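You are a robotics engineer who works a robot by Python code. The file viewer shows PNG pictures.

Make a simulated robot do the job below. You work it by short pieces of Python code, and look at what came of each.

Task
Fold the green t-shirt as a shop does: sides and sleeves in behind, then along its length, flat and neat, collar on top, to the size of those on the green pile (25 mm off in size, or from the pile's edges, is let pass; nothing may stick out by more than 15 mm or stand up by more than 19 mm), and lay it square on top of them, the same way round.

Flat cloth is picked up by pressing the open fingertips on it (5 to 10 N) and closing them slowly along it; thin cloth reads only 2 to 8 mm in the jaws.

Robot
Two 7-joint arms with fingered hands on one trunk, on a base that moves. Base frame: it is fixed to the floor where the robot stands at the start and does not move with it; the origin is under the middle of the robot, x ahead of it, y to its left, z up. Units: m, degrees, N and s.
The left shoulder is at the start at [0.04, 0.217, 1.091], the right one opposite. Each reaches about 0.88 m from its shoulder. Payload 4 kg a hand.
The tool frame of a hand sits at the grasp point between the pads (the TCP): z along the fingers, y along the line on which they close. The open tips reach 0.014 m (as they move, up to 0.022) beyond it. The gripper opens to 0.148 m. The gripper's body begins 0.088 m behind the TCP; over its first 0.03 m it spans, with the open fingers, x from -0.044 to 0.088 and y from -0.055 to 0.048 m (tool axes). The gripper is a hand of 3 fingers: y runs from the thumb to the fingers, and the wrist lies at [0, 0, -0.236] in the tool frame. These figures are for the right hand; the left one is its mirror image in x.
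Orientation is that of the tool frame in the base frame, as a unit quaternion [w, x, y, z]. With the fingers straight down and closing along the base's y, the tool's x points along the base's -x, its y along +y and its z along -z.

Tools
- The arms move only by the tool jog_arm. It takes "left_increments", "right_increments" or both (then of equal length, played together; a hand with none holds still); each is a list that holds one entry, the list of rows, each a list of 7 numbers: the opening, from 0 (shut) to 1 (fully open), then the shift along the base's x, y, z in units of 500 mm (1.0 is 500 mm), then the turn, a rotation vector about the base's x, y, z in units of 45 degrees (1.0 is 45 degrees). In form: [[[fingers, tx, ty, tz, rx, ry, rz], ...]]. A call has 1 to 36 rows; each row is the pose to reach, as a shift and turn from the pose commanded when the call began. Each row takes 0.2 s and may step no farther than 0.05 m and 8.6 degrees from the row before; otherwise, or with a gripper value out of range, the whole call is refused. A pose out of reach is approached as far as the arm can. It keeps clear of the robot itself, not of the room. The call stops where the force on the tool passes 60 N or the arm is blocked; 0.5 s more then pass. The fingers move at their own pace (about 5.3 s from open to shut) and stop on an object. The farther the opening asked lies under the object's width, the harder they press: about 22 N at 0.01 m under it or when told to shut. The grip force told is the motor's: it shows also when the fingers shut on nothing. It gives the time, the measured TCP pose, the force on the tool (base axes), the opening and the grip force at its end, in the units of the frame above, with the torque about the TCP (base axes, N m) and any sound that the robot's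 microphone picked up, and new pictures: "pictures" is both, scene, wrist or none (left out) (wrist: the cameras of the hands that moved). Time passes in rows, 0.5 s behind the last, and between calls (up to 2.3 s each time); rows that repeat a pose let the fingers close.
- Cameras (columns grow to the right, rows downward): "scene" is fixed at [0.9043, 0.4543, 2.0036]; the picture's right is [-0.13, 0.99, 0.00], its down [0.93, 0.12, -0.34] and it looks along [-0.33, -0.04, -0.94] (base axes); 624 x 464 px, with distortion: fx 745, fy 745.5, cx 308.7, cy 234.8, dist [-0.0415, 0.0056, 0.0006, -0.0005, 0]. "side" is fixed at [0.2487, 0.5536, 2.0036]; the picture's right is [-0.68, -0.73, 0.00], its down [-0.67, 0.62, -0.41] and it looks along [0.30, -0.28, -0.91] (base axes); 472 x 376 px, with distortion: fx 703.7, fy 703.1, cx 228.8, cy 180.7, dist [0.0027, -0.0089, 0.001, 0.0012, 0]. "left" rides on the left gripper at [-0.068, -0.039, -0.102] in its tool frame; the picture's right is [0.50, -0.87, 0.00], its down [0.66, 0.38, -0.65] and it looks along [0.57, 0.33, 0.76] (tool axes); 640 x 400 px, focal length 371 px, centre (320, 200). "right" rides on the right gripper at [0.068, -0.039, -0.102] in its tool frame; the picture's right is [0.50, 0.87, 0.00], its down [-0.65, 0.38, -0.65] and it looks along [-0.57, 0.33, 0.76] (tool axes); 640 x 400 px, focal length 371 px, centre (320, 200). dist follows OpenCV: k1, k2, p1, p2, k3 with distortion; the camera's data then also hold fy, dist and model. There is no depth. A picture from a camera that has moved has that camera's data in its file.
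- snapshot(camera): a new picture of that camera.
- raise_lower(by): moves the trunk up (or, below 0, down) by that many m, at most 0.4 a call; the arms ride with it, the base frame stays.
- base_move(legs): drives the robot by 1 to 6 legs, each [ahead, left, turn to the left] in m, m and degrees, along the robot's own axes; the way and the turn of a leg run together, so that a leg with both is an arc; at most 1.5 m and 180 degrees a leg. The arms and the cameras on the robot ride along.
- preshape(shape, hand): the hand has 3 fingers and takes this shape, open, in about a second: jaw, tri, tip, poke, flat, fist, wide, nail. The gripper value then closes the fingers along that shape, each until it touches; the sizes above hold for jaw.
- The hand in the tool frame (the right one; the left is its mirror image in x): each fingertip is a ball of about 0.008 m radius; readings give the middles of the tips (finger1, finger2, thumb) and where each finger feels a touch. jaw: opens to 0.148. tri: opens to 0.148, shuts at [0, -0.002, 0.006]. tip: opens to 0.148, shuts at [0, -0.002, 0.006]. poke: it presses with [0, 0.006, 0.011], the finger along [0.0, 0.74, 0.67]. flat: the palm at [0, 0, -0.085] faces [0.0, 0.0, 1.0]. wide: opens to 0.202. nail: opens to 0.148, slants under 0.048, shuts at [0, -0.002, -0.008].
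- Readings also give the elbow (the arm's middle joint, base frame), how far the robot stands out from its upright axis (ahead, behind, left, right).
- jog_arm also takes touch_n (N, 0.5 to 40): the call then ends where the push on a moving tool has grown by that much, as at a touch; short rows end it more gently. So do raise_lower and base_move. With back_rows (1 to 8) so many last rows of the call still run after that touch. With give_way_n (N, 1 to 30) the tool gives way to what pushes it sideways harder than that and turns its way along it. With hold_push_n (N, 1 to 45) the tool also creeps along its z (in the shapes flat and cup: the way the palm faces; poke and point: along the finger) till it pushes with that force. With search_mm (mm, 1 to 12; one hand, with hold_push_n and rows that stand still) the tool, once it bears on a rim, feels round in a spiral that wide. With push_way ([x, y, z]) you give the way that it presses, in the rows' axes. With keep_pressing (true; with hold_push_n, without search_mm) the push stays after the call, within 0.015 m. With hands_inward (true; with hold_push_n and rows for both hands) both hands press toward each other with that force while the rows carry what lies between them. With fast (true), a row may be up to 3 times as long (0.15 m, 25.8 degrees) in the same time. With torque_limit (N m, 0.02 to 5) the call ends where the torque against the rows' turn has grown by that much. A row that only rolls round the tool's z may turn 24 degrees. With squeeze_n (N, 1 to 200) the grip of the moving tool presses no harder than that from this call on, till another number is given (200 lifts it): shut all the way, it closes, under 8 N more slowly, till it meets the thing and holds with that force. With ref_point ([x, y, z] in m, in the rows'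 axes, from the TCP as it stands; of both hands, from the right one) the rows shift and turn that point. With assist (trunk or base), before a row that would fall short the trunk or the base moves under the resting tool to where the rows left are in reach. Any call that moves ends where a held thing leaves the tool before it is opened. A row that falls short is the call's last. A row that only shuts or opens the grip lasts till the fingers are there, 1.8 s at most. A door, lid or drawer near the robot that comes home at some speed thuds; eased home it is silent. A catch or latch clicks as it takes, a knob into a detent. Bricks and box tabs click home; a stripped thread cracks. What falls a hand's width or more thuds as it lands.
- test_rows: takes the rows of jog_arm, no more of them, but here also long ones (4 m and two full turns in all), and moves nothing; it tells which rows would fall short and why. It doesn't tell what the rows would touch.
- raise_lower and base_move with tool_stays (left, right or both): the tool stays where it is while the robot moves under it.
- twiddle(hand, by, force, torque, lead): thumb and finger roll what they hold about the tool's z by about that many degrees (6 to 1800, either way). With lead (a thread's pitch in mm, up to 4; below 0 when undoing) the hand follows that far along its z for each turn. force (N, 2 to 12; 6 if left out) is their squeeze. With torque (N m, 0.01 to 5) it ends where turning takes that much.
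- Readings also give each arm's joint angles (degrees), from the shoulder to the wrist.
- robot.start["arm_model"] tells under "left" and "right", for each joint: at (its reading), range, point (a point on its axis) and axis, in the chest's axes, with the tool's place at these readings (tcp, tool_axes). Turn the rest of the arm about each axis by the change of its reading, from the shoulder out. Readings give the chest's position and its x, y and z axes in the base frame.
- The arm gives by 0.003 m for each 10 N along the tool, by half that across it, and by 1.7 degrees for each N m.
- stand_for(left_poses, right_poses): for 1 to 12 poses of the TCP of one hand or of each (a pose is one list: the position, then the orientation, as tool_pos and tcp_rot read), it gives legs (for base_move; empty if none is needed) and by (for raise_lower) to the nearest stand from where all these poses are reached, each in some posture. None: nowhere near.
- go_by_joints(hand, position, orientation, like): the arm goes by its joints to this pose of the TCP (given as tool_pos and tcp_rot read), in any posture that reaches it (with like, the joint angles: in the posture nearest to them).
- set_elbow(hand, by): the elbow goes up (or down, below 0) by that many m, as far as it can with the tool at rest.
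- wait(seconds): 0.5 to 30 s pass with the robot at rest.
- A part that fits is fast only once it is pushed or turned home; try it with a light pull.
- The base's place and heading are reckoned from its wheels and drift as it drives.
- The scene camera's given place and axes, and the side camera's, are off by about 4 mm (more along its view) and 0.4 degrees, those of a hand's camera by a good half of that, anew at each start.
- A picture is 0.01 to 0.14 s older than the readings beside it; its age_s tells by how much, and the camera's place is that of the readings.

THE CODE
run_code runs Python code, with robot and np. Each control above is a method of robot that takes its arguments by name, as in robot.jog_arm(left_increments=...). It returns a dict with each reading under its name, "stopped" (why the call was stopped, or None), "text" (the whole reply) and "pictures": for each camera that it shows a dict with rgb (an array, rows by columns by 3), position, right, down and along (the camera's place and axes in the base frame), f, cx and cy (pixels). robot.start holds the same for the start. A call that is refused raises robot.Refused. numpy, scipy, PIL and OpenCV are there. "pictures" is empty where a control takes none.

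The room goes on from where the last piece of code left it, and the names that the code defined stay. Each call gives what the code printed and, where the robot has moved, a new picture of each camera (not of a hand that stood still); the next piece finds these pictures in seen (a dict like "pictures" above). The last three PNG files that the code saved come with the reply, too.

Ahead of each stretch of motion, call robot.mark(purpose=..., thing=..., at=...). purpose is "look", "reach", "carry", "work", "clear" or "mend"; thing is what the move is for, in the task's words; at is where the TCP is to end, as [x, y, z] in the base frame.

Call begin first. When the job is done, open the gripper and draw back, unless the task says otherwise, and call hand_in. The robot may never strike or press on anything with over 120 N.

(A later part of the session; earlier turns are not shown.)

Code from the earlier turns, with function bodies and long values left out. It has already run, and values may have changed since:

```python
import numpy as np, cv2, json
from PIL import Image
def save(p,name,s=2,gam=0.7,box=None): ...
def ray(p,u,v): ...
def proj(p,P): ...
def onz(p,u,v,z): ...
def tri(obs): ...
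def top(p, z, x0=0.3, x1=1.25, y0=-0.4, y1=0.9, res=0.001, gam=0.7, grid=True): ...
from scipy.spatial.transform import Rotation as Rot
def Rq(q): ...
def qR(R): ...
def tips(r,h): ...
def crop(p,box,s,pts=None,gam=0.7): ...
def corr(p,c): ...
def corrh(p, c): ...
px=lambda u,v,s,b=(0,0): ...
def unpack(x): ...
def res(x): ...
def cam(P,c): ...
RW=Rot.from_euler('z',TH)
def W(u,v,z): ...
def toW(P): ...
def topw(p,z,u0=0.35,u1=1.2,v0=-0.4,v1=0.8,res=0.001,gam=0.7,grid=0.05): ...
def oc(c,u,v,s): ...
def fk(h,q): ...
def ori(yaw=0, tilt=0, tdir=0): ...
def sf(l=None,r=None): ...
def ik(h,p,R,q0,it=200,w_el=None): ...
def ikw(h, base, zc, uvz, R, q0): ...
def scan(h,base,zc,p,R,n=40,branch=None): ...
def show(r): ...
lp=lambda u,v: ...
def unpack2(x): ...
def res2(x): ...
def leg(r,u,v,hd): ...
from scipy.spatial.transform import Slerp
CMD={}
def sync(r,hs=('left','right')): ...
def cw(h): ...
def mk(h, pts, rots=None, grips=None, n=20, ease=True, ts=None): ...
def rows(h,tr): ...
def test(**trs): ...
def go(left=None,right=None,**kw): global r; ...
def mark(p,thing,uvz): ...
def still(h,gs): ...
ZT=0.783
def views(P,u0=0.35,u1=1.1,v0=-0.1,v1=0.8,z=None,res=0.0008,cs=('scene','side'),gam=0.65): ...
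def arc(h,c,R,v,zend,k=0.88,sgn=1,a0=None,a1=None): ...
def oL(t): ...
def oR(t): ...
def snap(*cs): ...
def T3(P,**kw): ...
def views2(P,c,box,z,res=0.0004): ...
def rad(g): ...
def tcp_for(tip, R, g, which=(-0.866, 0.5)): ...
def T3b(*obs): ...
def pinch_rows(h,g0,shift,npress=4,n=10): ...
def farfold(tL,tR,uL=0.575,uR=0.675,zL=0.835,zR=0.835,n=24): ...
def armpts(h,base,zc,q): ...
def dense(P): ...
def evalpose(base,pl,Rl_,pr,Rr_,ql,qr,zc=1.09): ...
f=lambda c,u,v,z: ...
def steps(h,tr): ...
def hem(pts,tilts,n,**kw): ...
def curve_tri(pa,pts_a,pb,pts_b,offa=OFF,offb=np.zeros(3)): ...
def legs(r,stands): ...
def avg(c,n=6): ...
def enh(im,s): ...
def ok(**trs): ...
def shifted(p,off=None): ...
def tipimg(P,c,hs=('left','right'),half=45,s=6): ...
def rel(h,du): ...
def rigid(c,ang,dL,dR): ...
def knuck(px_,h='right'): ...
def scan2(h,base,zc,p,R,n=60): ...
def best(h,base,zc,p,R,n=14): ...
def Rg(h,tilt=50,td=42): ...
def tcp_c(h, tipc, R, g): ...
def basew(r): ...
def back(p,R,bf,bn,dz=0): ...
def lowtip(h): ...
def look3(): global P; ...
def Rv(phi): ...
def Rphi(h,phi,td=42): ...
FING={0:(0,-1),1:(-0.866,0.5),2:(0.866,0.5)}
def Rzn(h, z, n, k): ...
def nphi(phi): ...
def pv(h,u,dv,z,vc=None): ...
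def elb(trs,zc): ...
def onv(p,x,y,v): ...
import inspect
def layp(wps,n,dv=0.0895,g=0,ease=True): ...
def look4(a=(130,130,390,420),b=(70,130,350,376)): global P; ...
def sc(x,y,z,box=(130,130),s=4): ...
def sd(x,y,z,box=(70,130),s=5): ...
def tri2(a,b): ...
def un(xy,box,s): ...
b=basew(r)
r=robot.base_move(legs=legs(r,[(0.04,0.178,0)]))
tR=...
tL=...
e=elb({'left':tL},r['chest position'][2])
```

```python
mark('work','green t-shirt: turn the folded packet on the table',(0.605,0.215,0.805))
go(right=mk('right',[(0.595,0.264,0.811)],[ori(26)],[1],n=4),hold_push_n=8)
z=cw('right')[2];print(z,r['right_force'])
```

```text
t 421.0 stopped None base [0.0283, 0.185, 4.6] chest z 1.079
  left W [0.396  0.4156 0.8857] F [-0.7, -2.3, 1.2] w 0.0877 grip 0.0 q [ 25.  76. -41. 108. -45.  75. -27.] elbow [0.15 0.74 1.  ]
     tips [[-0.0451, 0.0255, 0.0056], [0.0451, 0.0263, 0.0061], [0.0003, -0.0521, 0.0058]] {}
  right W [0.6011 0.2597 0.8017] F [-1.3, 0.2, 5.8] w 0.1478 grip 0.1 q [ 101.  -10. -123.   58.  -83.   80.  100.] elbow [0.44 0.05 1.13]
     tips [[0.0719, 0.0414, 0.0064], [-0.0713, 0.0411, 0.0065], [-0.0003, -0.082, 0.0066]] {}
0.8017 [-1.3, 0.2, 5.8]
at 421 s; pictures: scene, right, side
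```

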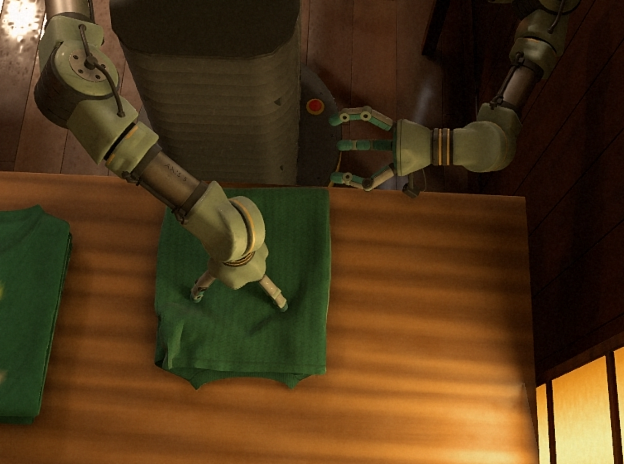

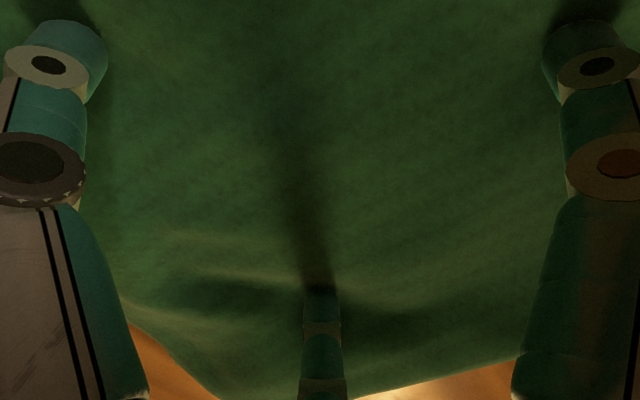

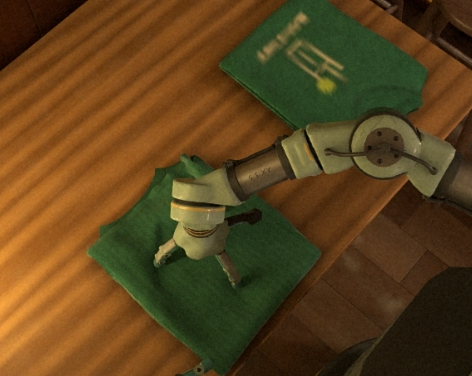

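```python
t=mk('right',[(0.607,0.25,z),(0.612,0.236,z)],[ori(26+46),ori(26+92)],[1,1],n=24,ts=np.array([0,0.5,1]))
if ok(right=t): go(right=t,hold_push_n=7)
P={c:avg(c,3) for c in('scene','side')}
views(P,0.38,0.85,0.0,0.48,0.80,0.0005)
```

```text
t 426.8 stopped None base [0.0283, 0.185, 4.6] chest z 1.079
  left W [0.3961 0.4156 0.8854] F [-0.8, -2.3, 1.3] w 0.0877 grip 0.0 q [ 25.  76. -41. 108. -45.  75. -27.] elbow [0.15 0.74 1.  ]
     tips [[-0.0451, 0.0255, 0.0056], [0.0451, 0.0263, 0.0061], [0.0003, -0.0521, 0.0058]] {}
  right W [0.6179 0.232  0.8013] F [0.1, 1.1, 5.7] w 0.147 grip 0.1 q [ 100.   -6. -121.   57.  -86.   82.    5.] elbow [0.44 0.03 1.12]
     tips [[0.0705, 0.041, 0.0054], [-0.0713, 0.0411, 0.0065], [-0.0003, -0.082, 0.0066]] {}
at 427 s; pictures: scene, right, side, top_scene.png, top_side.png
```

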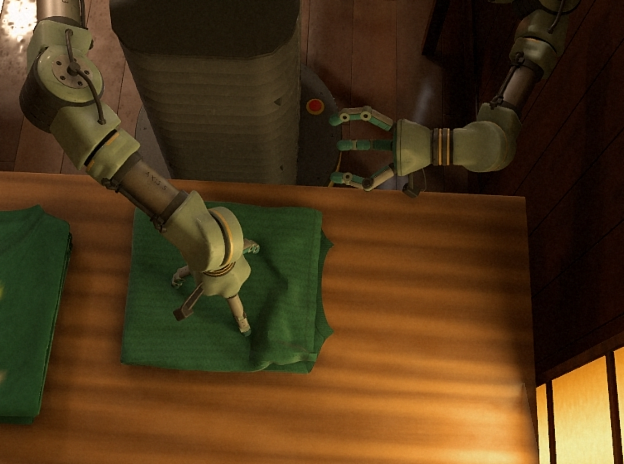

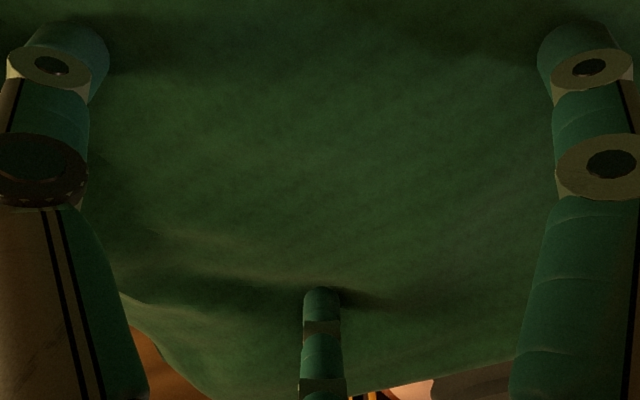

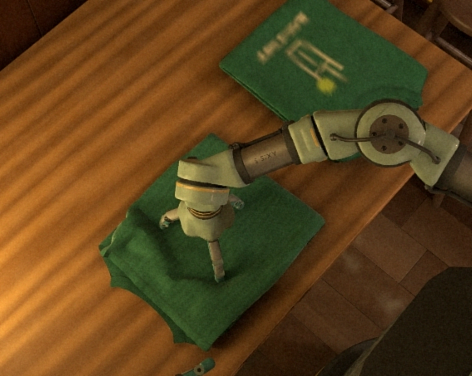

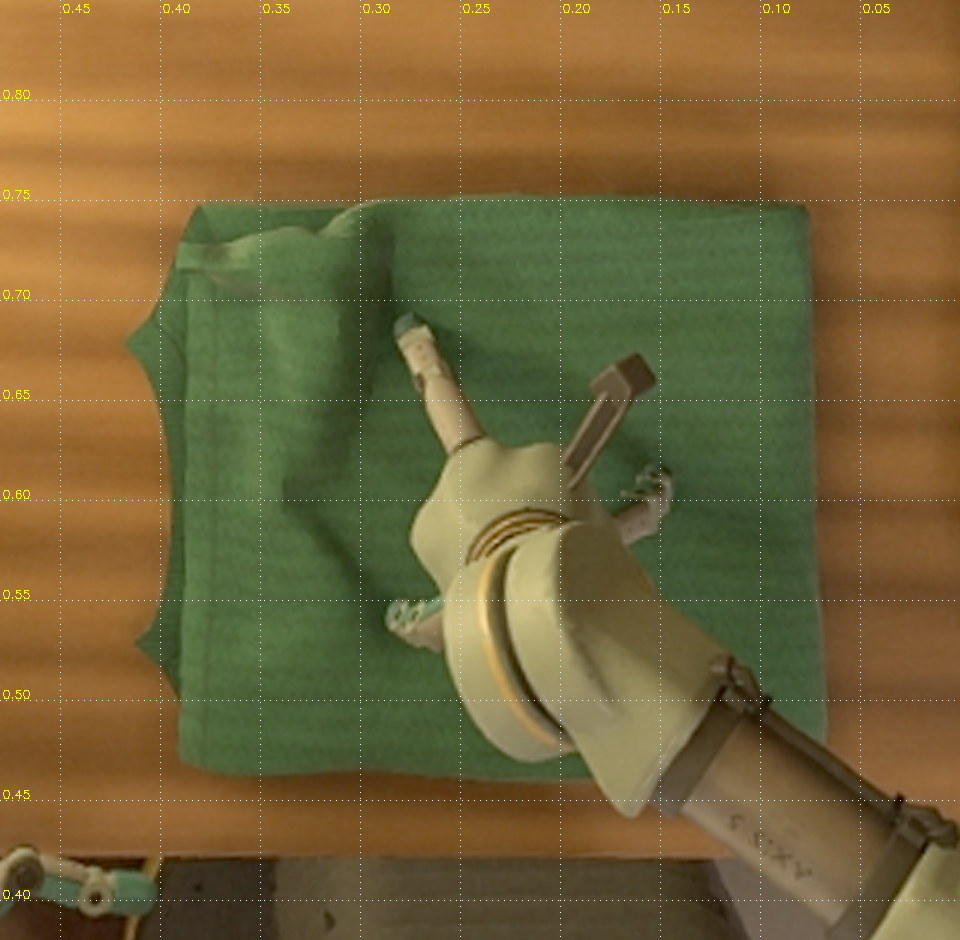

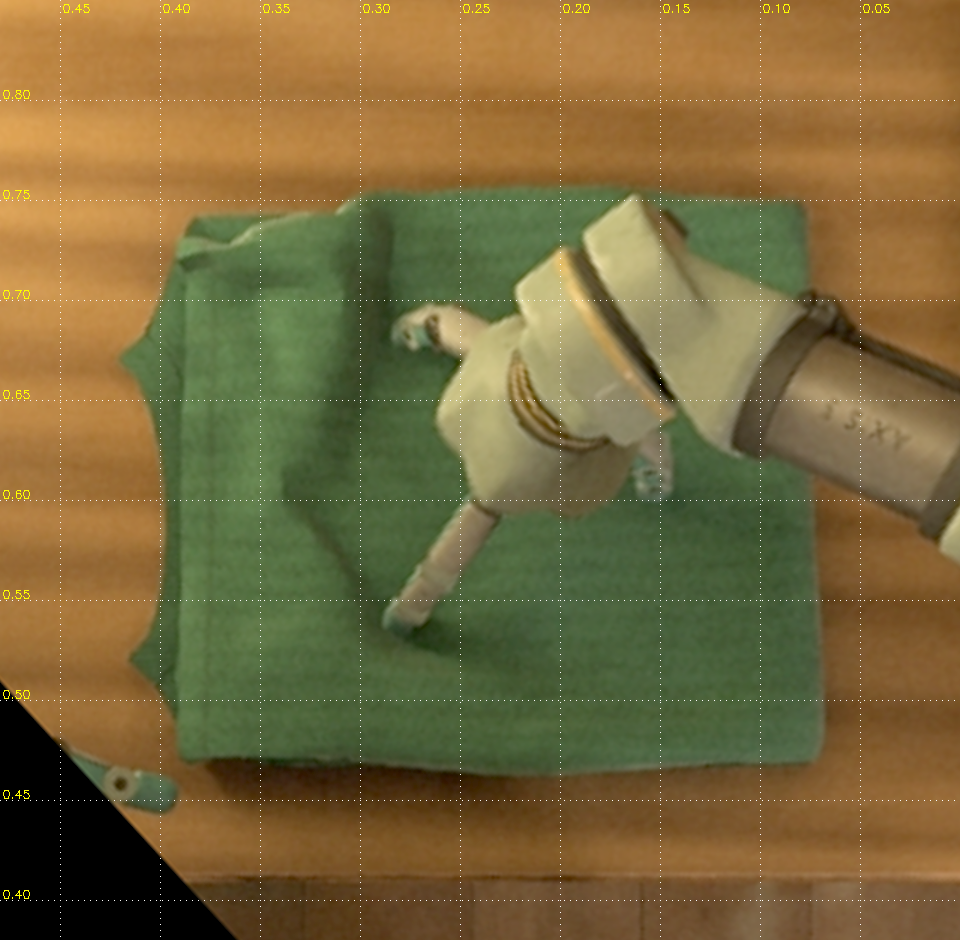

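```python
z=cw('right')[2]
t=mk('right',[(0.612,0.217,z),(0.612,0.208,z)],[ori(118+45),ori(118+89.5)],[1,1],n=24,ts=np.array([0,0.5,1]))
if ok(right=t): go(right=t,hold_push_n=7)
P={c:avg(c,3) for c in('scene','side')}
views(P,0.36,0.83,0.0,0.48,0.80,0.0005)
```

```text
t 435.5 stopped None base [0.0283, 0.185, 4.6] chest z 1.079
  left W [0.3958 0.4155 0.8855] F [-0.7, -2.6, 1.5] w 0.0877 grip 0.0 q [ 25.  77. -41. 108. -45.  75. -27.] elbow [0.15 0.74 1.  ]
     tips [[-0.0451, 0.0255, 0.0056], [0.0451, 0.0263, 0.0061], [0.0003, -0.0521, 0.0058]] {}
  right W [0.6181 0.2038 0.8014] F [0.5, 0.3, 7.3] w 0.1478 grip 0.1 q [ 100.   -2. -120.   63.  -89.   81.  -84.] elbow [ 0.45 -0.    1.13]
     tips [[0.0705, 0.041, 0.0054], [-0.0713, 0.0411, 0.0065], [0.0, -0.0811, 0.007]] {}
at 436 s; pictures: scene, right, side, top_scene.png, top_side.png
```

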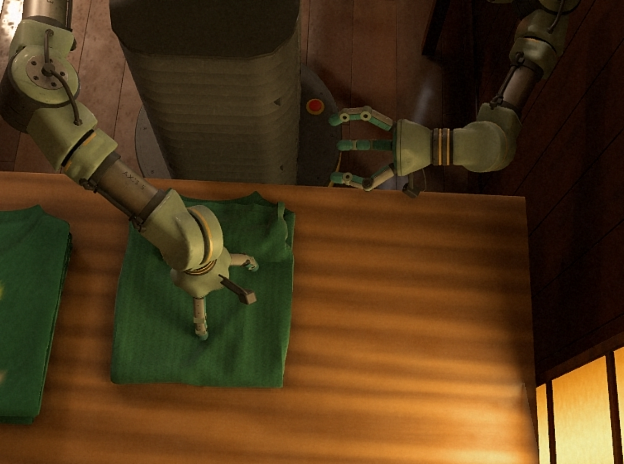

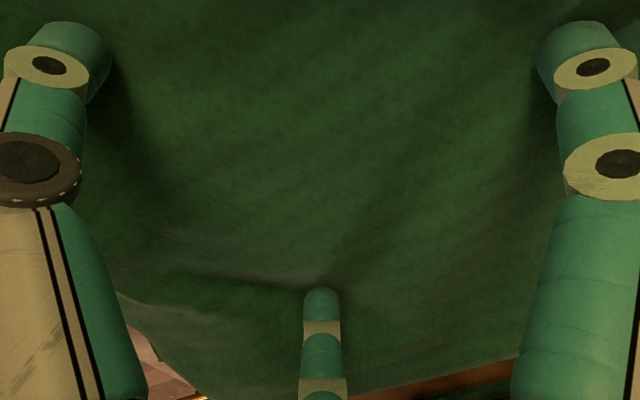

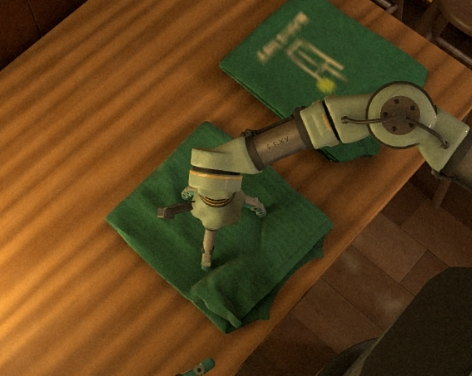

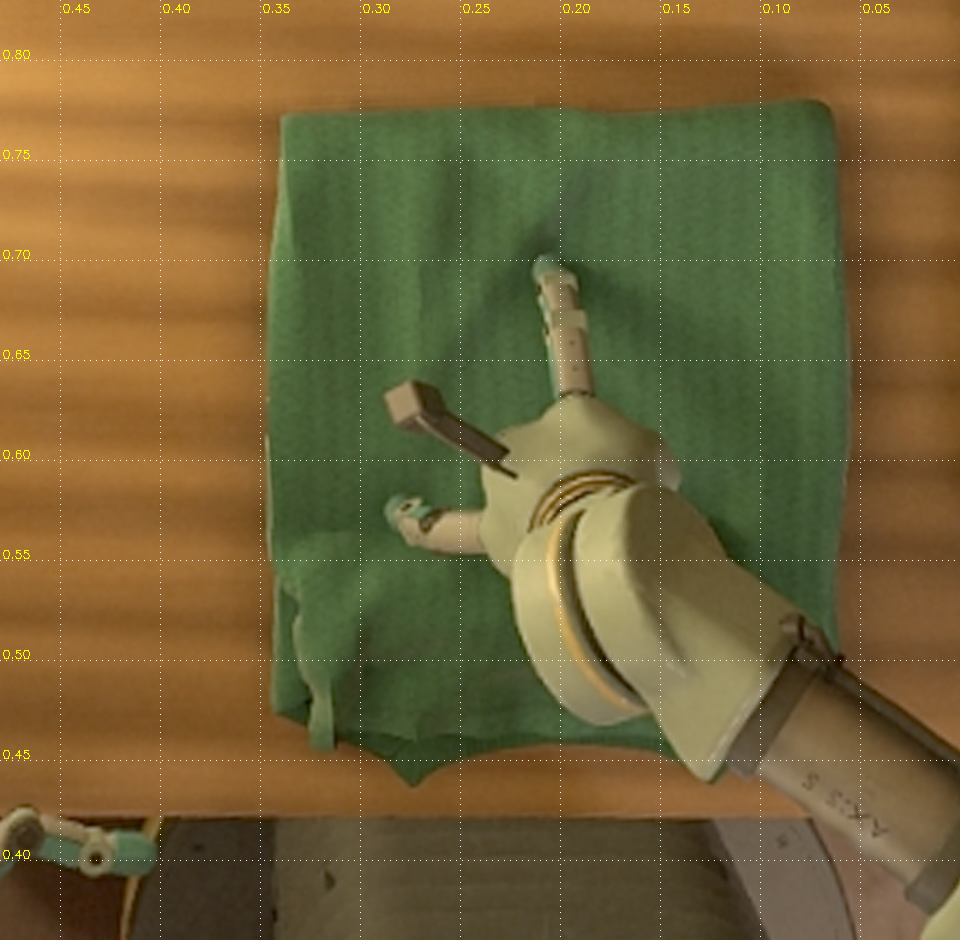

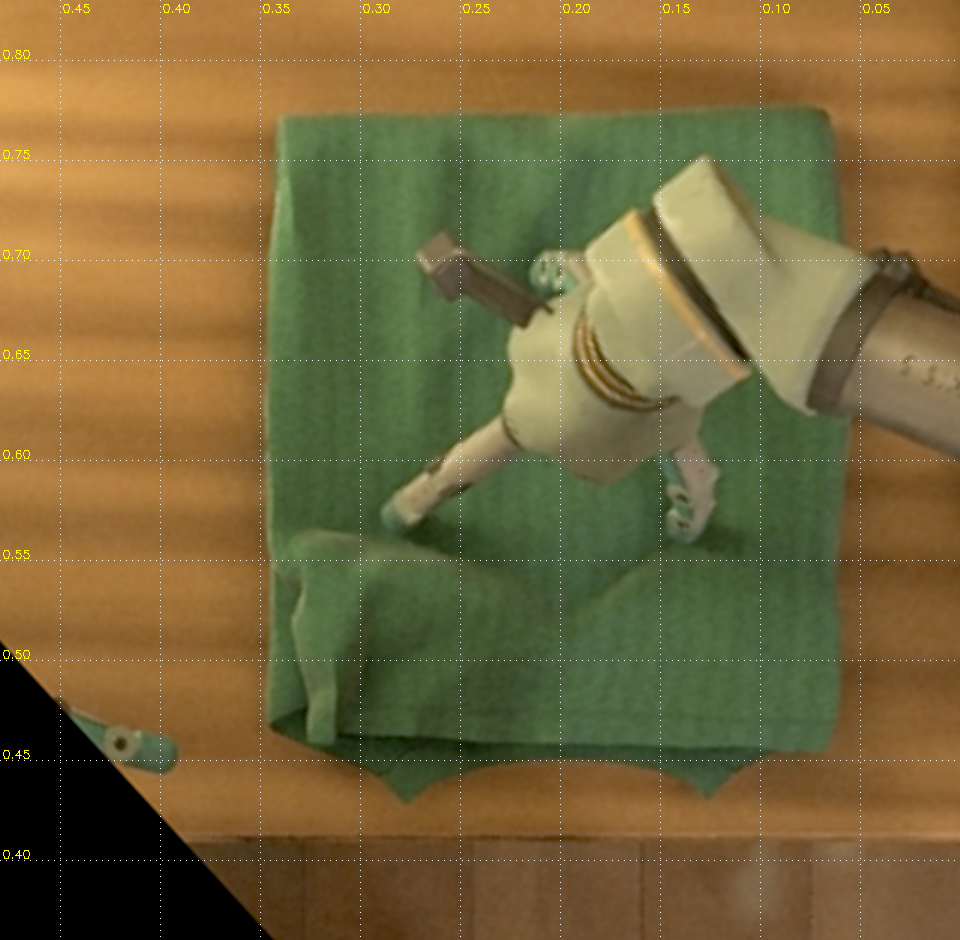

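```python
z=cw('right')[2]
mark('work','green t-shirt: slide the collar end over the table edge',(0.475,0.208,0.802))
t=mk('right',[(0.475,0.208,z)],[ori(207.5)],[1],n=18)
if ok(right=t): go(right=t,hold_push_n=7)
P={c:avg(c,3) for c in('scene','side')}
views(P,0.28,0.70,0.0,0.48,0.79,0.0005)
```

```text
t 440.7 stopped None base [0.0283, 0.185, 4.6] chest z 1.079
  left W [0.3959 0.4155 0.8854] F [-0.7, -2.7, 1.3] w 0.0877 grip 0.1 q [ 25.  76. -41. 108. -45.  75. -27.] elbow [0.15 0.74 1.  ]
     tips [[-0.0451, 0.0255, 0.0056], [0.0451, 0.0263, 0.0061], [0.0003, -0.0521, 0.0058]] {}
  right W [0.482  0.2037 0.8013] F [2.3, 0.7, 6.6] w 0.1478 grip 0.0 q [ 106.    5. -119.  100.  -98.   72.  -50.] elbow [ 0.44 -0.04  1.17]
     tips [[0.0705, 0.041, 0.0054], [-0.0715, 0.0405, 0.007], [0.0002, -0.0816, 0.0062]] {}
at 442 s; pictures: scene, right, side, top_scene.png, top_side.png
```

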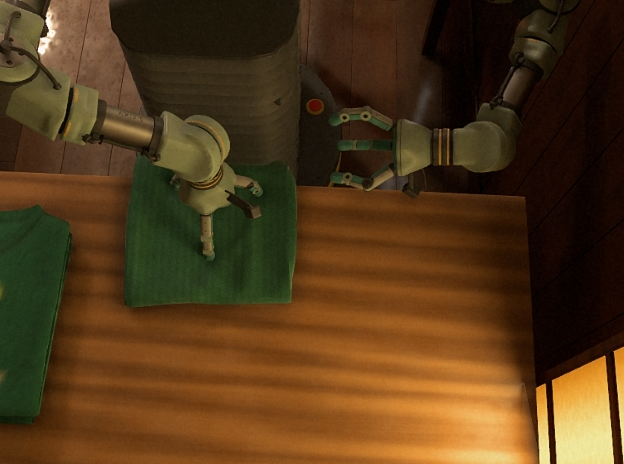

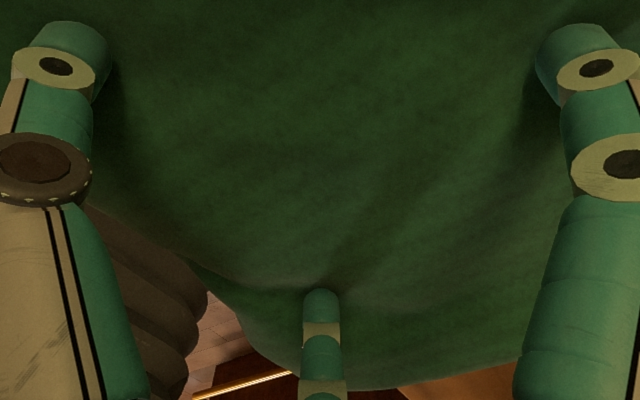

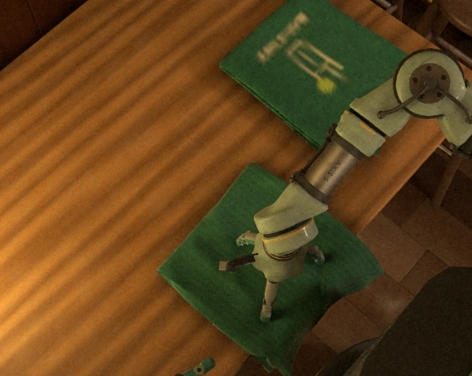

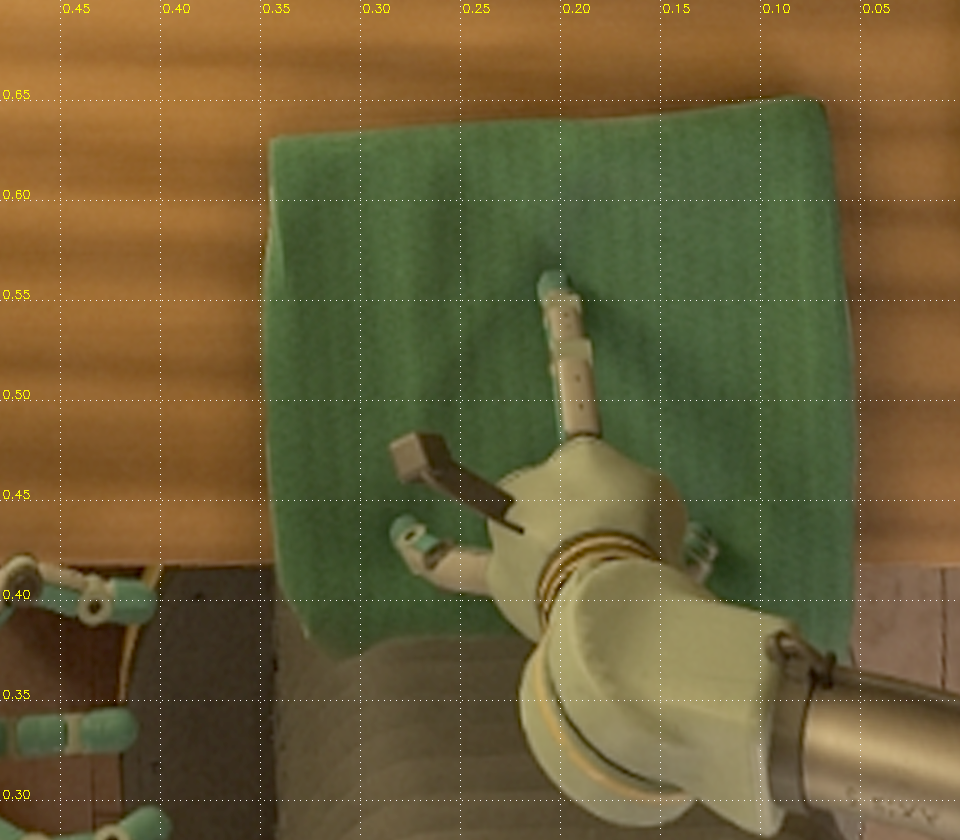

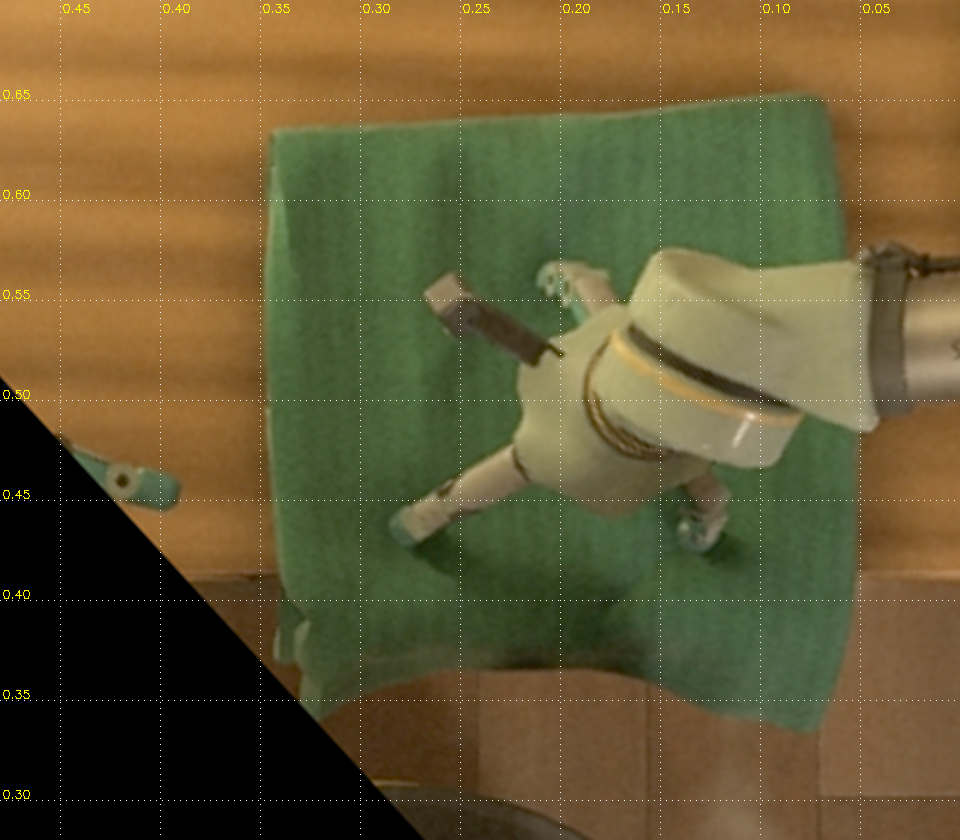

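```python
TT=0.06
def handpts(h,p,R,g):
    S=[]
    for k in range(3):
        f=np.array([*FING[k],0.])
        pl=[(0.035,-0.088),(0.037+0.03*g,-0.045),(0.016+0.062*g,-0.012),(0.008+0.074*g,0.006)]
        for (a,b_),(c,d) in zip(pl[:-1],pl[1:]):
            for s in(0,0.5,1): S.append([*(f*(a+(c-a)*s)+[0,0,b_+(d-b_)*s]),0.011 if b_<-0.02 else 0.009,k])
    sx=-1 if h=='left' else 1
    for s in(0.6,0.8): S.append([sx*0.068*s,-0.039*s,-0.11,0.008,3])
    S.append([sx*0.068,-0.039,-0.105,0.02,3])
    for zz,rr in[(-0.105,0.048),(-0.13,0.046),(-0.17,0.04),(-0.236,0.06)]: S.append([0,0,zz,rr,4])
    S=np.array(S);X=(RW.inv()*R).apply(S[:,:3])+p
    return X,S[:,3],S[:,4]
def boxd(X,lo,hi): return np.linalg.norm(np.maximum(np.maximum(np.array(lo)-X,X-np.array(hi)),0),axis=1)
def clear(h,tr,pile=True):
    best=(9,)
    for i,(p,R,g) in enumerate(tr):
        X,rr,k=handpts(h,p,R,g)
        d=boxd(X,(0.414,-0.39,ZT-TT),(1.175,0.75,ZT))-rr
        if pile: d=np.minimum(d,boxd(X,(0.485,-0.315,ZT),(0.84,-0.035,0.815))-rr)
        j=d.argmin()
        if d[j]<best[0]: best=(round(float(d[j]),4),i,['thumb','f1','f2','cam','body'][int(k[j])])
    return best
VC=0.203
ZD=(0.15,-1,-0.2)
tL=mk('left',[(0.345,0.42,0.875),(0.322,0.415,0.83),(0.33,0.405,0.775)],[Rzn('left',(0.05,-1,-0.2),nphi(2),1),Rzn('left',(0.12,-1,-0.2),nphi(-28),1),Rzn('left',ZD,nphi(-55),1)],[0.65,0.7,0.7],n=26,ts=np.array([0,0.33,0.66,1]))
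Rf=Rzn('right',ZD,nphi(-55),1);sl=Slerp([0,1],Rot.concatenate([CMD['right'][1],Rf]))
print(np.degrees((Rf*CMD['right'][1].inv()).magnitude()))
tR=mk('right',[(0.472,0.205,0.835),(0.42,0.13,0.885),(0.335,0.03,0.86),(0.33,0.0,0.775)],[sl(0.0),sl(0.35),sl(0.8),Rf],[1,0.85,0.7,0.7],n=26,ts=np.array([0,0.12,0.42,0.74,1]))
print(clear('left',tL),clear('right',tR[3:]),elb({'left':tL},1.079),steps('left',tL),steps('right',tR))
print(ok(left=tL,right=tR))
q=np.array(r['right_joint angles']);b=basew(r)
for t in tR[::3]+tR[-1:]:
    q,e,el=ikw('right',b,1.079,t[0],t[1],q);print(q.round(),round(e,4),el.round(2))
```

```text
86.99815806105951
(0.0258, 25, 'f1') (0.024, 18, 'f2') (np.float64(0.766), array([  -2.,   78.,  -42.,  114.,  -29.,   52., -135.])) (np.float64(0.0091), np.float64(4.64)) (np.float64(0.0254), np.float64(6.23))
True
[ 106.    5. -119.  100.  -97.   72.  -51.] 0.0001 [ 0.44 -0.04  1.17]
[ 109.    6. -117.  101.  -95.   74.  -52.] 0.0 [ 0.43 -0.04  1.19]
[ 109.   15. -113.  108.  -94.   70.  -48.] 0.0 [ 0.42 -0.1   1.19]
[ 108.   31. -109.  120.  -93.   62.  -43.] 0.0 [ 0.39 -0.2   1.17]
[ 101.   51. -107.  132.  -91.   51.  -42.] 0.0 [ 0.33 -0.3   1.12]
[  89.   74. -106.  139.  -77.   38.  -60.] 0.0 [ 0.21 -0.37  1.07]
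[  72.   83. -103.  134.  -45.   33.  -97.] 0.0 [ 0.15 -0.39  1.05]
[  59.   82. -101.  126.  -23.   35. -128.] 0.0 [ 0.14 -0.39  1.03]
[  49.   79. -100.  120.  -11.   41. -146.] 0.0 [ 0.15 -0.38  1.01]
[  48.   78.  -99.  118.   -9.   42. -149.] 0.0 [ 0.15 -0.38  1.01]
at 444 s; pictures: scene, side
```

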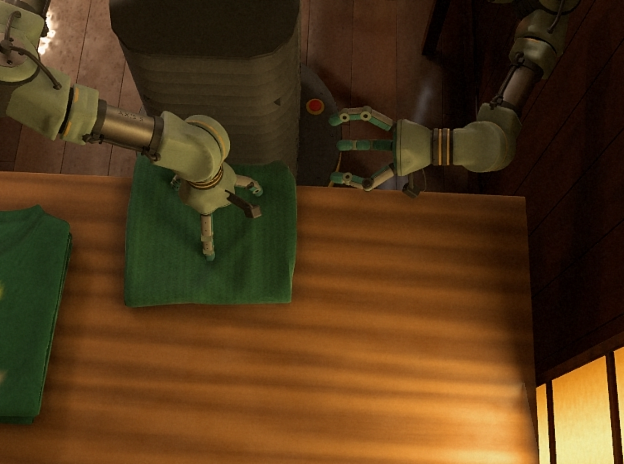

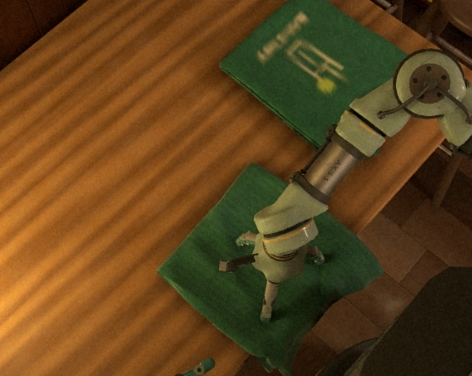

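```python
ZD=(0.05,-1,-0.2)
tL=mk('left',[(0.36,0.41,0.868),(0.332,0.402,0.82),(0.335,0.40,0.77)],[Rzn('left',(-0.03,-1,-0.15),nphi(2),1),Rzn('left',(0.0,-1,-0.15),nphi(-28),1),Rzn('left',ZD,nphi(-58),1)],[0.65,0.7,0.7],n=16,ts=np.array([0,0.33,0.66,1]))
e=elb({'left':tL},1.079);print(clear('left',tL),e,steps('left',tL))
if e[0]<0.757 and clear('left',tL)[0]>0.008 and ok(left=tL):
    mark('reach','green t-shirt: left side of the collar end',(0.355,0.30,0.755))
    go(left=tL)
    P=snap('scene','side','left')
    Image.fromarray(crop(P['left'],(0,0,640,400),2,gam=0.5)).save('hands.png')
```

```text
(0.0181, 15, 'f1') (np.float64(0.755), array([  -4.,   70.,  -31.,  110.,  -47.,   63., -127.])) (np.float64(0.0157), np.float64(7.52))
t 450.2 stopped None base [0.0283, 0.185, 4.6] chest z 1.0788
  left W [0.3406 0.3957 0.7705] F [-0.8, -2.3, 1.2] w 0.1026 grip 0.0 q [  -4.   71.  -31.  110.  -47.   64. -127.] elbow [0.1  0.73 0.94]
     tips [[-0.0512, 0.0296, 0.0062], [0.052, 0.0302, 0.0059], [-0.0001, -0.0589, 0.0054]] {}
  right W [0.4812 0.2039 0.8009] F [1.0, 0.4, 7.0] w 0.147 grip 0.1 q [ 106.    5. -119.  101.  -98.   71.  -50.] elbow [ 0.44 -0.04  1.17]
     tips [[0.0705, 0.041, 0.0054], [-0.071, 0.0411, 0.0046], [0.0002, -0.0816, 0.0062]] {}
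at 451 s; pictures: scene, left, side, hands.png
```

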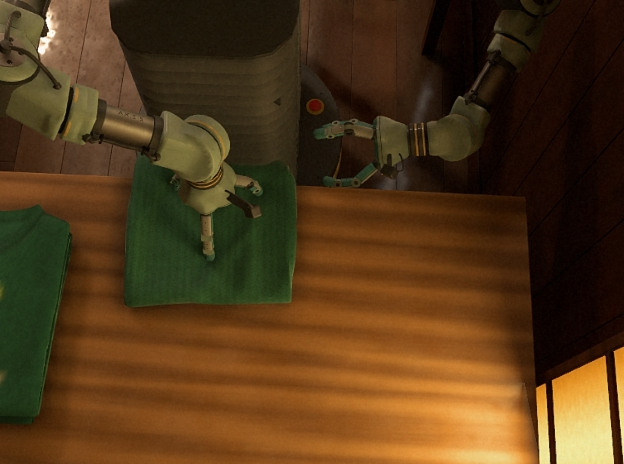

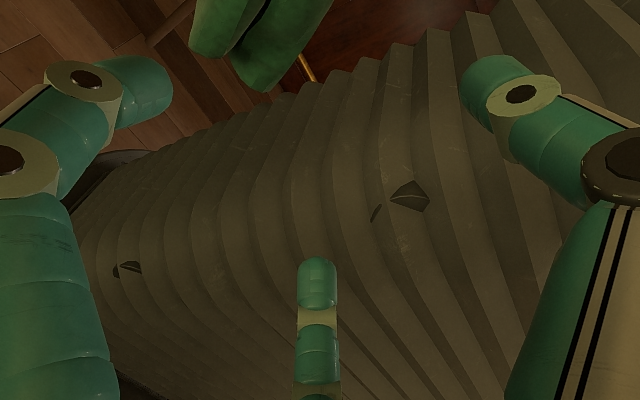

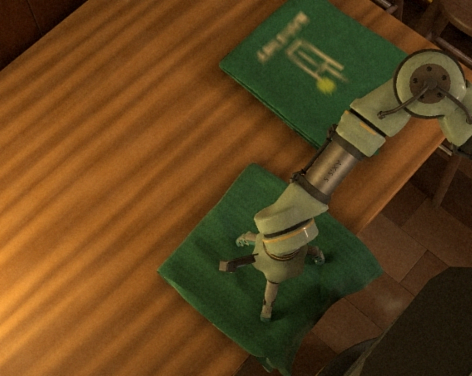

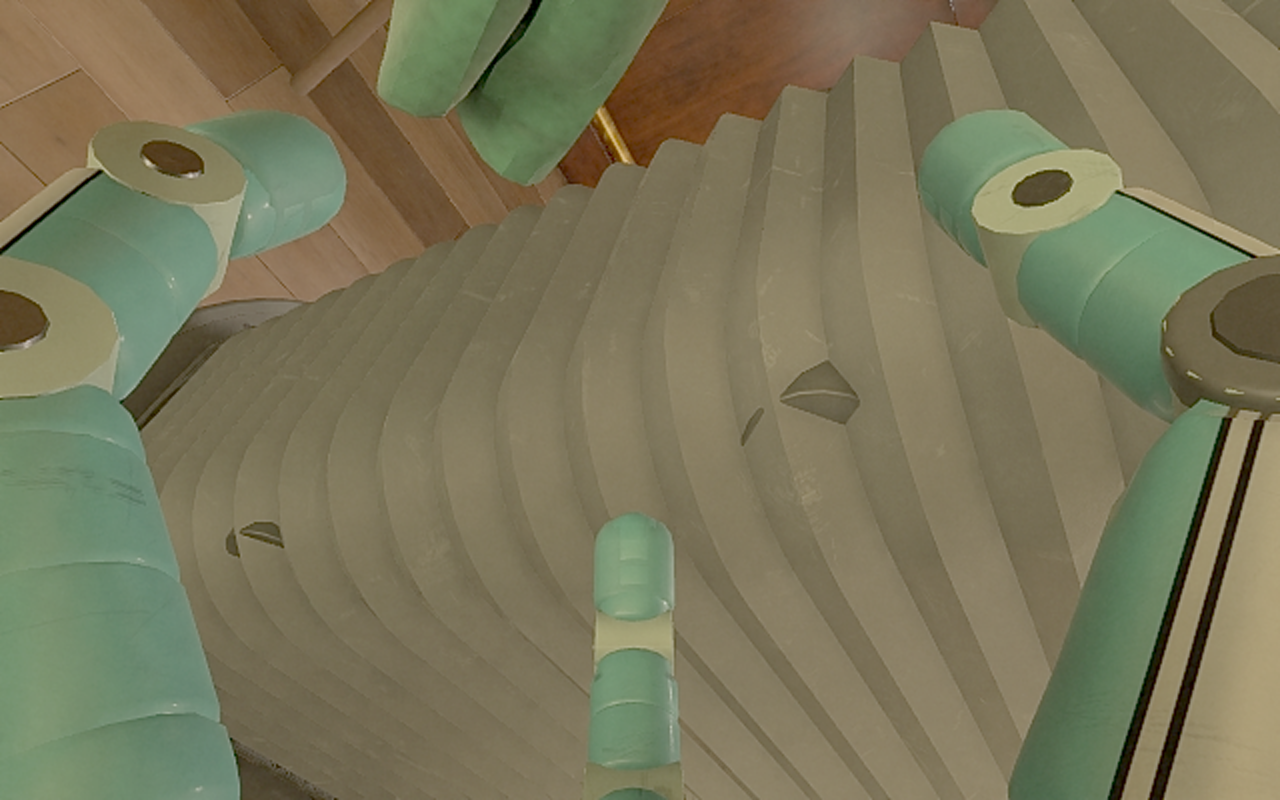

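```python
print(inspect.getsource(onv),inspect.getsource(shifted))
pl=shifted(P['left'])
for n,xy in dict(shoulder=(210,57),sh_in=(190,45),hem=(263,91),hem_top=(333,0),sh_top=(197,0),mid_top=(268,0)).items():
    print(n,[onv(pl,*xy,v).round(3) for v in(0.34,0.325,0.31)])
P.update({c:avg(c,5) for c in('scene','side')})
Image.fromarray(crop(P['side'],(230,230,400,376),7,gam=0.5)).save('b.png')
Image.fromarray(crop(P['scene'],(110,130,330,230),6,gam=0.5)).save('a.png')
```

```text
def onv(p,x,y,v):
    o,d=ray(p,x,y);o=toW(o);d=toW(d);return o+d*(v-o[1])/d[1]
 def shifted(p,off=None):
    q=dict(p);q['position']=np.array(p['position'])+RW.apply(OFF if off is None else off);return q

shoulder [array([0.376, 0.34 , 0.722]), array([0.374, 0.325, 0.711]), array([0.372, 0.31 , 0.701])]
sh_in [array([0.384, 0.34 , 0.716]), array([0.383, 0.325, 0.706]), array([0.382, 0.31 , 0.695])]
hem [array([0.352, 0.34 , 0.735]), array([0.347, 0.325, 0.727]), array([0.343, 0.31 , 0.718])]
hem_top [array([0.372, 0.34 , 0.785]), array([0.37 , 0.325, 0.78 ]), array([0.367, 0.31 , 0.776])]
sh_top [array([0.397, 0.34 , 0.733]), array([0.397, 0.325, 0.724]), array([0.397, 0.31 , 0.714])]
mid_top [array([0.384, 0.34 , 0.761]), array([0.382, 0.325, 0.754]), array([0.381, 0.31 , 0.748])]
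at 454 s; pictures: b.png, a.png
```

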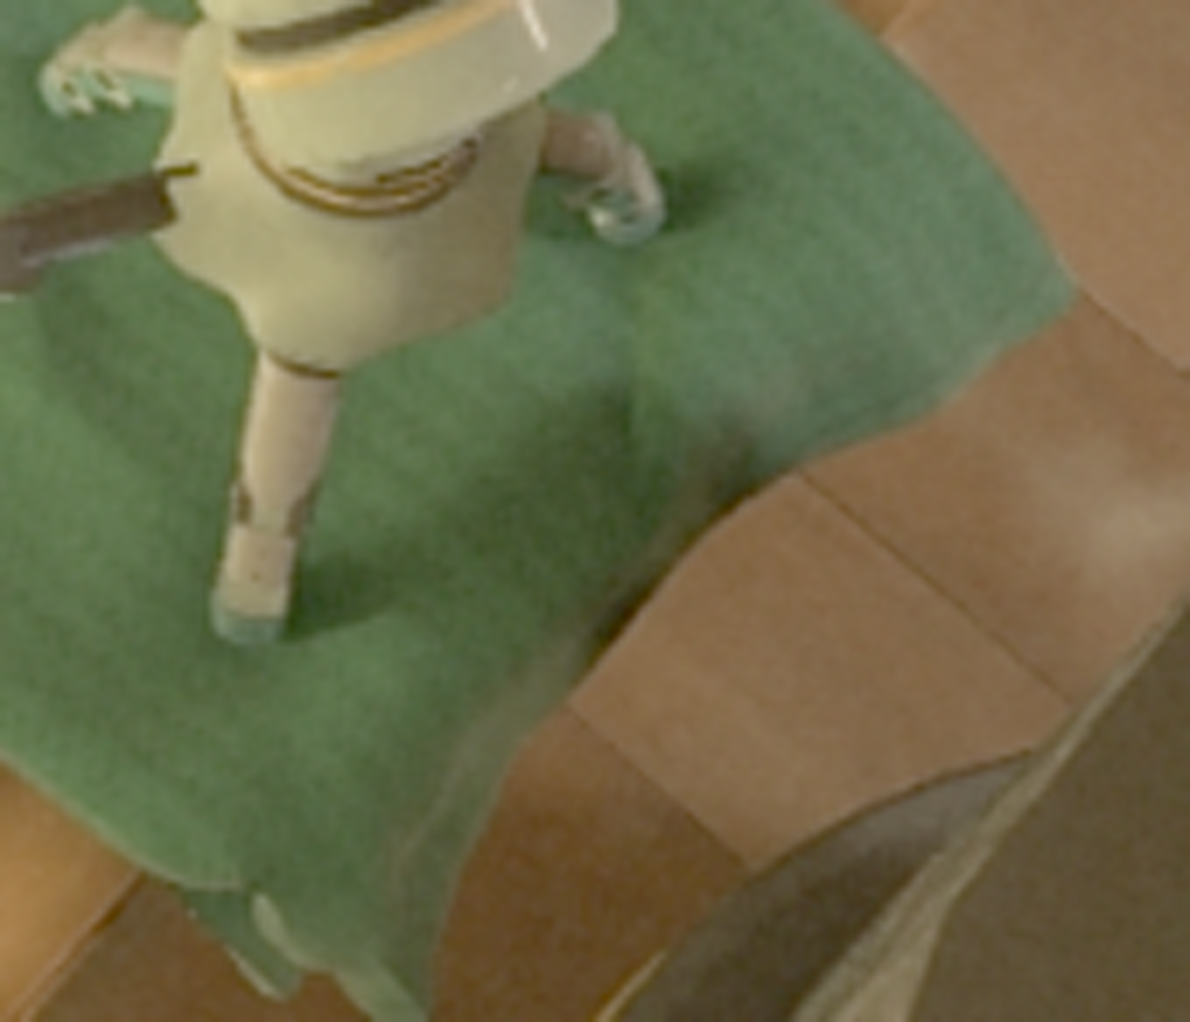

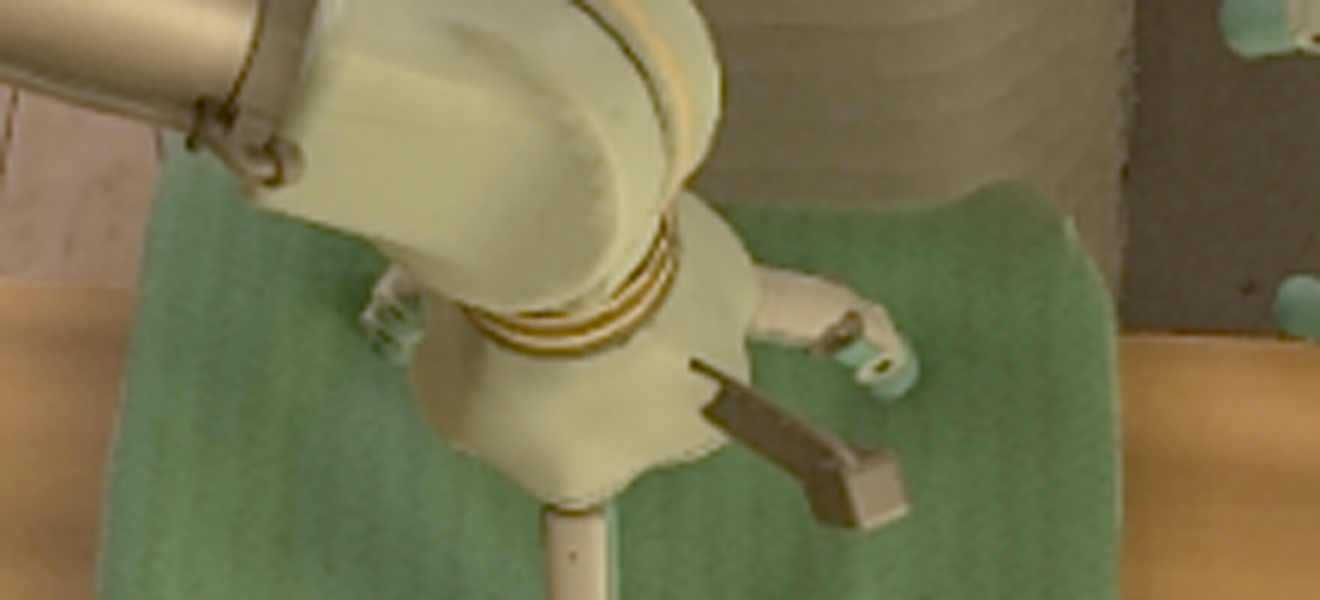

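```python
def trin(*obs):
    A=np.zeros((3,3));b=np.zeros(3);L=[]
    for p,xy in obs:
        o,d=ray(p,*xy);d=d/np.linalg.norm(d);M=np.eye(3)-np.outer(d,d);A+=M;b+=M@o;L.append((M,o))
    X=np.linalg.solve(A,b);return toW(X).round(4),round(max(np.linalg.norm(M@(X-o)) for M,o in L),4)
print('shoulder L',trin((pl,(208,56)),(cam(P,'side'),un((280,995),(230,230),7))))
print('hem L',trin((pl,(263,91)),(cam(P,'scene'),un((1010,180),(110,130),6))))
print('hem R',trin((cam(P,'side'),un((1078,295),(230,230),7)),(cam(P,'scene'),un((175,130),(110,130),6))))
```

```text
shoulder L (array([0.3746, 0.3289, 0.7132]), np.float64(0.0005))
hem L (array([0.3383, 0.3043, 0.7153]), np.float64(0.0027))
hem R (array([0.3356, 0.0433, 0.7218]), np.float64(0.0031))
at 454 s; pictures: none, as the robot has not moved
```

```python
cands=[]
for n,v in list(globals().items()):
    if isinstance(v,dict):
        for c in('left','right'):
            p=v.get(c) if c in v else (v.get('pictures',{}).get(c) if isinstance(v.get('pictures',None),dict) else None)
            if isinstance(p,dict) and 'rgb' in p:
                pos=toW(np.array(p['position']));al=toW(np.array(p['along']))
                cands.append((n,c,p));print(n,c,pos.round(2),al.round(2))
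```

```text
seen left [0.4  0.49 0.83] [-0.54 -0.71 -0.46]
seen right [0.52 0.27 0.9 ] [-0.34 -0.55 -0.76]
S left [0.4  0.39 1.16] [-0.54  0.37 -0.76]
S right [0.31 0.01 1.18] [ 0.59  0.28 -0.76]
P0 left [0.4  0.39 1.16] [-0.54  0.37 -0.76]
P0 right [0.31 0.01 1.18] [ 0.59  0.28 -0.76]
P1 left [0.47 0.46 1.1 ] [ 0.15 -0.64 -0.76]
P1 right [0.31 0.01 1.18] [ 0.59  0.28 -0.76]
PIC left [0.47 0.46 1.1 ] [ 0.15 -0.64 -0.76]
PIC right [0.31 0.01 1.18] [ 0.59  0.28 -0.76]
P2 left [0.43 0.6  1.1 ] [ 0.2  -0.62 -0.76]
P2 right [0.31 0.14 1.18] [ 0.57  0.33 -0.76]
P3 left [0.44 0.61 0.93] [ 0.2  -0.62 -0.76]
P3 right [ 0.6  -0.02  0.93] [-0.17  0.63 -0.76]
PP left [0.39 0.68 1.03] [ 0.25 -0.14 -0.96]
PP right [0.72 0.24 1.02] [-0.33  0.74 -0.58]
P4 left [0.57 0.6  1.03] [ 0.2  -0.62 -0.76]
P4 right [ 0.59 -0.02  1.03] [-0.17  0.63 -0.75]
P5 left [0.45 0.61 0.93] [ 0.51 -0.69 -0.52]
P5 right [0.47 0.05 0.97] [-0.23  0.02 -0.97]
P6 left [0.6  0.62 0.89] [ 0.52 -0.69 -0.51]
P6 right [0.58 0.04 0.95] [-0.23  0.02 -0.97]
P7 left [0.63 0.61 1.01] [ 0.24 -0.69 -0.68]
P7 right [0.55 0.04 0.94] [-0.23  0.02 -0.97]
P8 left [0.95 0.45 1.01] [-0.18 -0.71 -0.68]
P8 right [ 0.67 -0.03  1.03] [-0.47  0.23 -0.85]
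P9 left [0.94 0.61 0.93] [-0.2  -0.62 -0.75]
P9 right [ 0.67 -0.03  1.03] [-0.47  0.23 -0.85]
P10 left [0.86 0.61 0.95] [ 0.2  -0.62 -0.76]
P10 right [0.82 0.18 1.03] [-0.52 -0.07 -0.85]
P11 left [0.86 0.61 0.95] [ 0.2  -0.62 -0.76]
P11 right [0.87 0.07 0.93] [-0.63 -0.17 -0.76]
P12 left [0.52 0.61 1.  ] [-0.2  -0.62 -0.76]
P12 right [0.67 0.06 1.  ] [-0.63 -0.17 -0.76]
P13 left [0.41 0.69 1.05] [ 0.23 -0.46 -0.86]
P13 right [0.77 0.21 1.  ] [-0.55 -0.35 -0.76]
P14 left [0.48 0.12 0.93] [-0.   -0.65 -0.76]
P14 right [0.75 0.   0.93] [-0.56  0.33 -0.76]
P15 left [0.49 0.15 0.97] [ 0.   -0.7  -0.71]
P15 right [0.74 0.03 0.98] [-0.57  0.27 -0.77]
P16 left [0.49 0.68 0.94] [ 0.   -0.75 -0.66]
P16 right [0.77 0.56 0.95] [-0.57  0.22 -0.79]
P17 left [0.51 0.52 1.02] [-0.   -0.26 -0.97]
P17 right [0.76 0.42 0.97] [-0.57  0.63 -0.53]
P18 left [0.51 0.7  0.96] [-0.   -0.26 -0.97]
P18 right [0.75 0.59 0.91] [-0.57  0.63 -0.53]
P19 left [0.47 0.71 1.04] [-0.   -0.36 -0.93]
P19 right [0.72 0.24 1.02] [-0.33  0.74 -0.58]
P20 left [0.39 0.68 1.03] [ 0.25 -0.14 -0.96]
P20 right [0.72 0.24 1.02] [-0.33  0.74 -0.58]
P left [0.4  0.49 0.83] [-0.54 -0.71 -0.46]
at 454 s; pictures: none, as the robot has not moved
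```

```python
from scipy.ndimage import map_coordinates
p=cam({'side':avg('side',10)},'side');print(toW(np.array(p['position'])))
us=np.arange(0.395,0.425,0.001)
for v0,v1 in[(-0.36,-0.25),(-0.02,0.045)]:
    vs=np.linspace(v0,v1,120);U,V=np.meshgrid(us,vs)
    uv=proj(p,RW.apply(np.stack([U.ravel(),V.ravel(),np.full(U.size,ZT)],1)))
    pr=np.stack([map_coordinates(p['rgb'][...,c].astype(float),[uv[:,1],uv[:,0]],order=1).reshape(U.shape).mean(0) for c in range(3)],1)
    print(v0,v1);print([(round(float(a),3),*map(int,b_)) for a,b_ in zip(us,pr)])
Image.fromarray(crop(p,(340,90,472,250),7,gam=0.5)).save('b.png')
```

```text
[0.2955 0.5286 2.0024]
-0.36 -0.25
[(0.395, 39, 36, 22), (0.396, 40, 37, 22), (0.397, 41, 37, 22), (0.398, 41, 38, 23), (0.399, 43, 39, 23), (0.4, 43, 39, 24), (0.401, 44, 40, 24), (0.402, 44, 40, 24), (0.403, 46, 42, 25), (0.404, 48, 43, 26), (0.405, 49, 44, 27), (0.406, 50, 46, 28), (0.407, 52, 47, 28), (0.408, 53, 49, 29), (0.409, 55, 50, 30), (0.41, 55, 50, 30), (0.411, 57, 52, 31), (0.412, 57, 53, 32), (0.413, 59, 54, 33), (0.414, 60, 55, 33), (0.415, 62, 57, 34), (0.416, 64, 58, 35), (0.417, 65, 60, 36), (0.418, 67, 61, 37), (0.419, 68, 62, 38), (0.42, 69, 64, 38), (0.421, 70, 65, 39), (0.422, 72, 67, 40), (0.423, 74, 68, 41), (0.424, 74, 69, 41)]
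-0.02 0.045
[(0.395, 78, 50, 26), (0.396, 79, 50, 26), (0.397, 79, 50, 26), (0.398, 79, 50, 26), (0.399, 79, 50, 26), (0.4, 79, 50, 26), (0.401, 79, 50, 26), (0.402, 79, 50, 26), (0.403, 79, 50, 27), (0.404, 79, 50, 27), (0.405, 79, 50, 26), (0.406, 79, 50, 26), (0.407, 79, 50, 25), (0.408, 80, 50, 24), (0.409, 81, 49, 22), (0.41, 86, 51, 22), (0.411, 95, 57, 26), (0.412, 106, 65, 32), (0.413, 116, 73, 37), (0.414, 122, 77, 40), (0.415, 122, 77, 39), (0.416, 117, 71, 33), (0.417, 112, 66, 28), (0.418, 110, 65, 26), (0.419, 110, 65, 26), (0.42, 110, 66, 27), (0.421, 110, 65, 27), (0.422, 109, 65, 26), (0.423, 107, 64, 26), (0.424, 105, 62, 25)]
at 458 s; pictures: b.png
```

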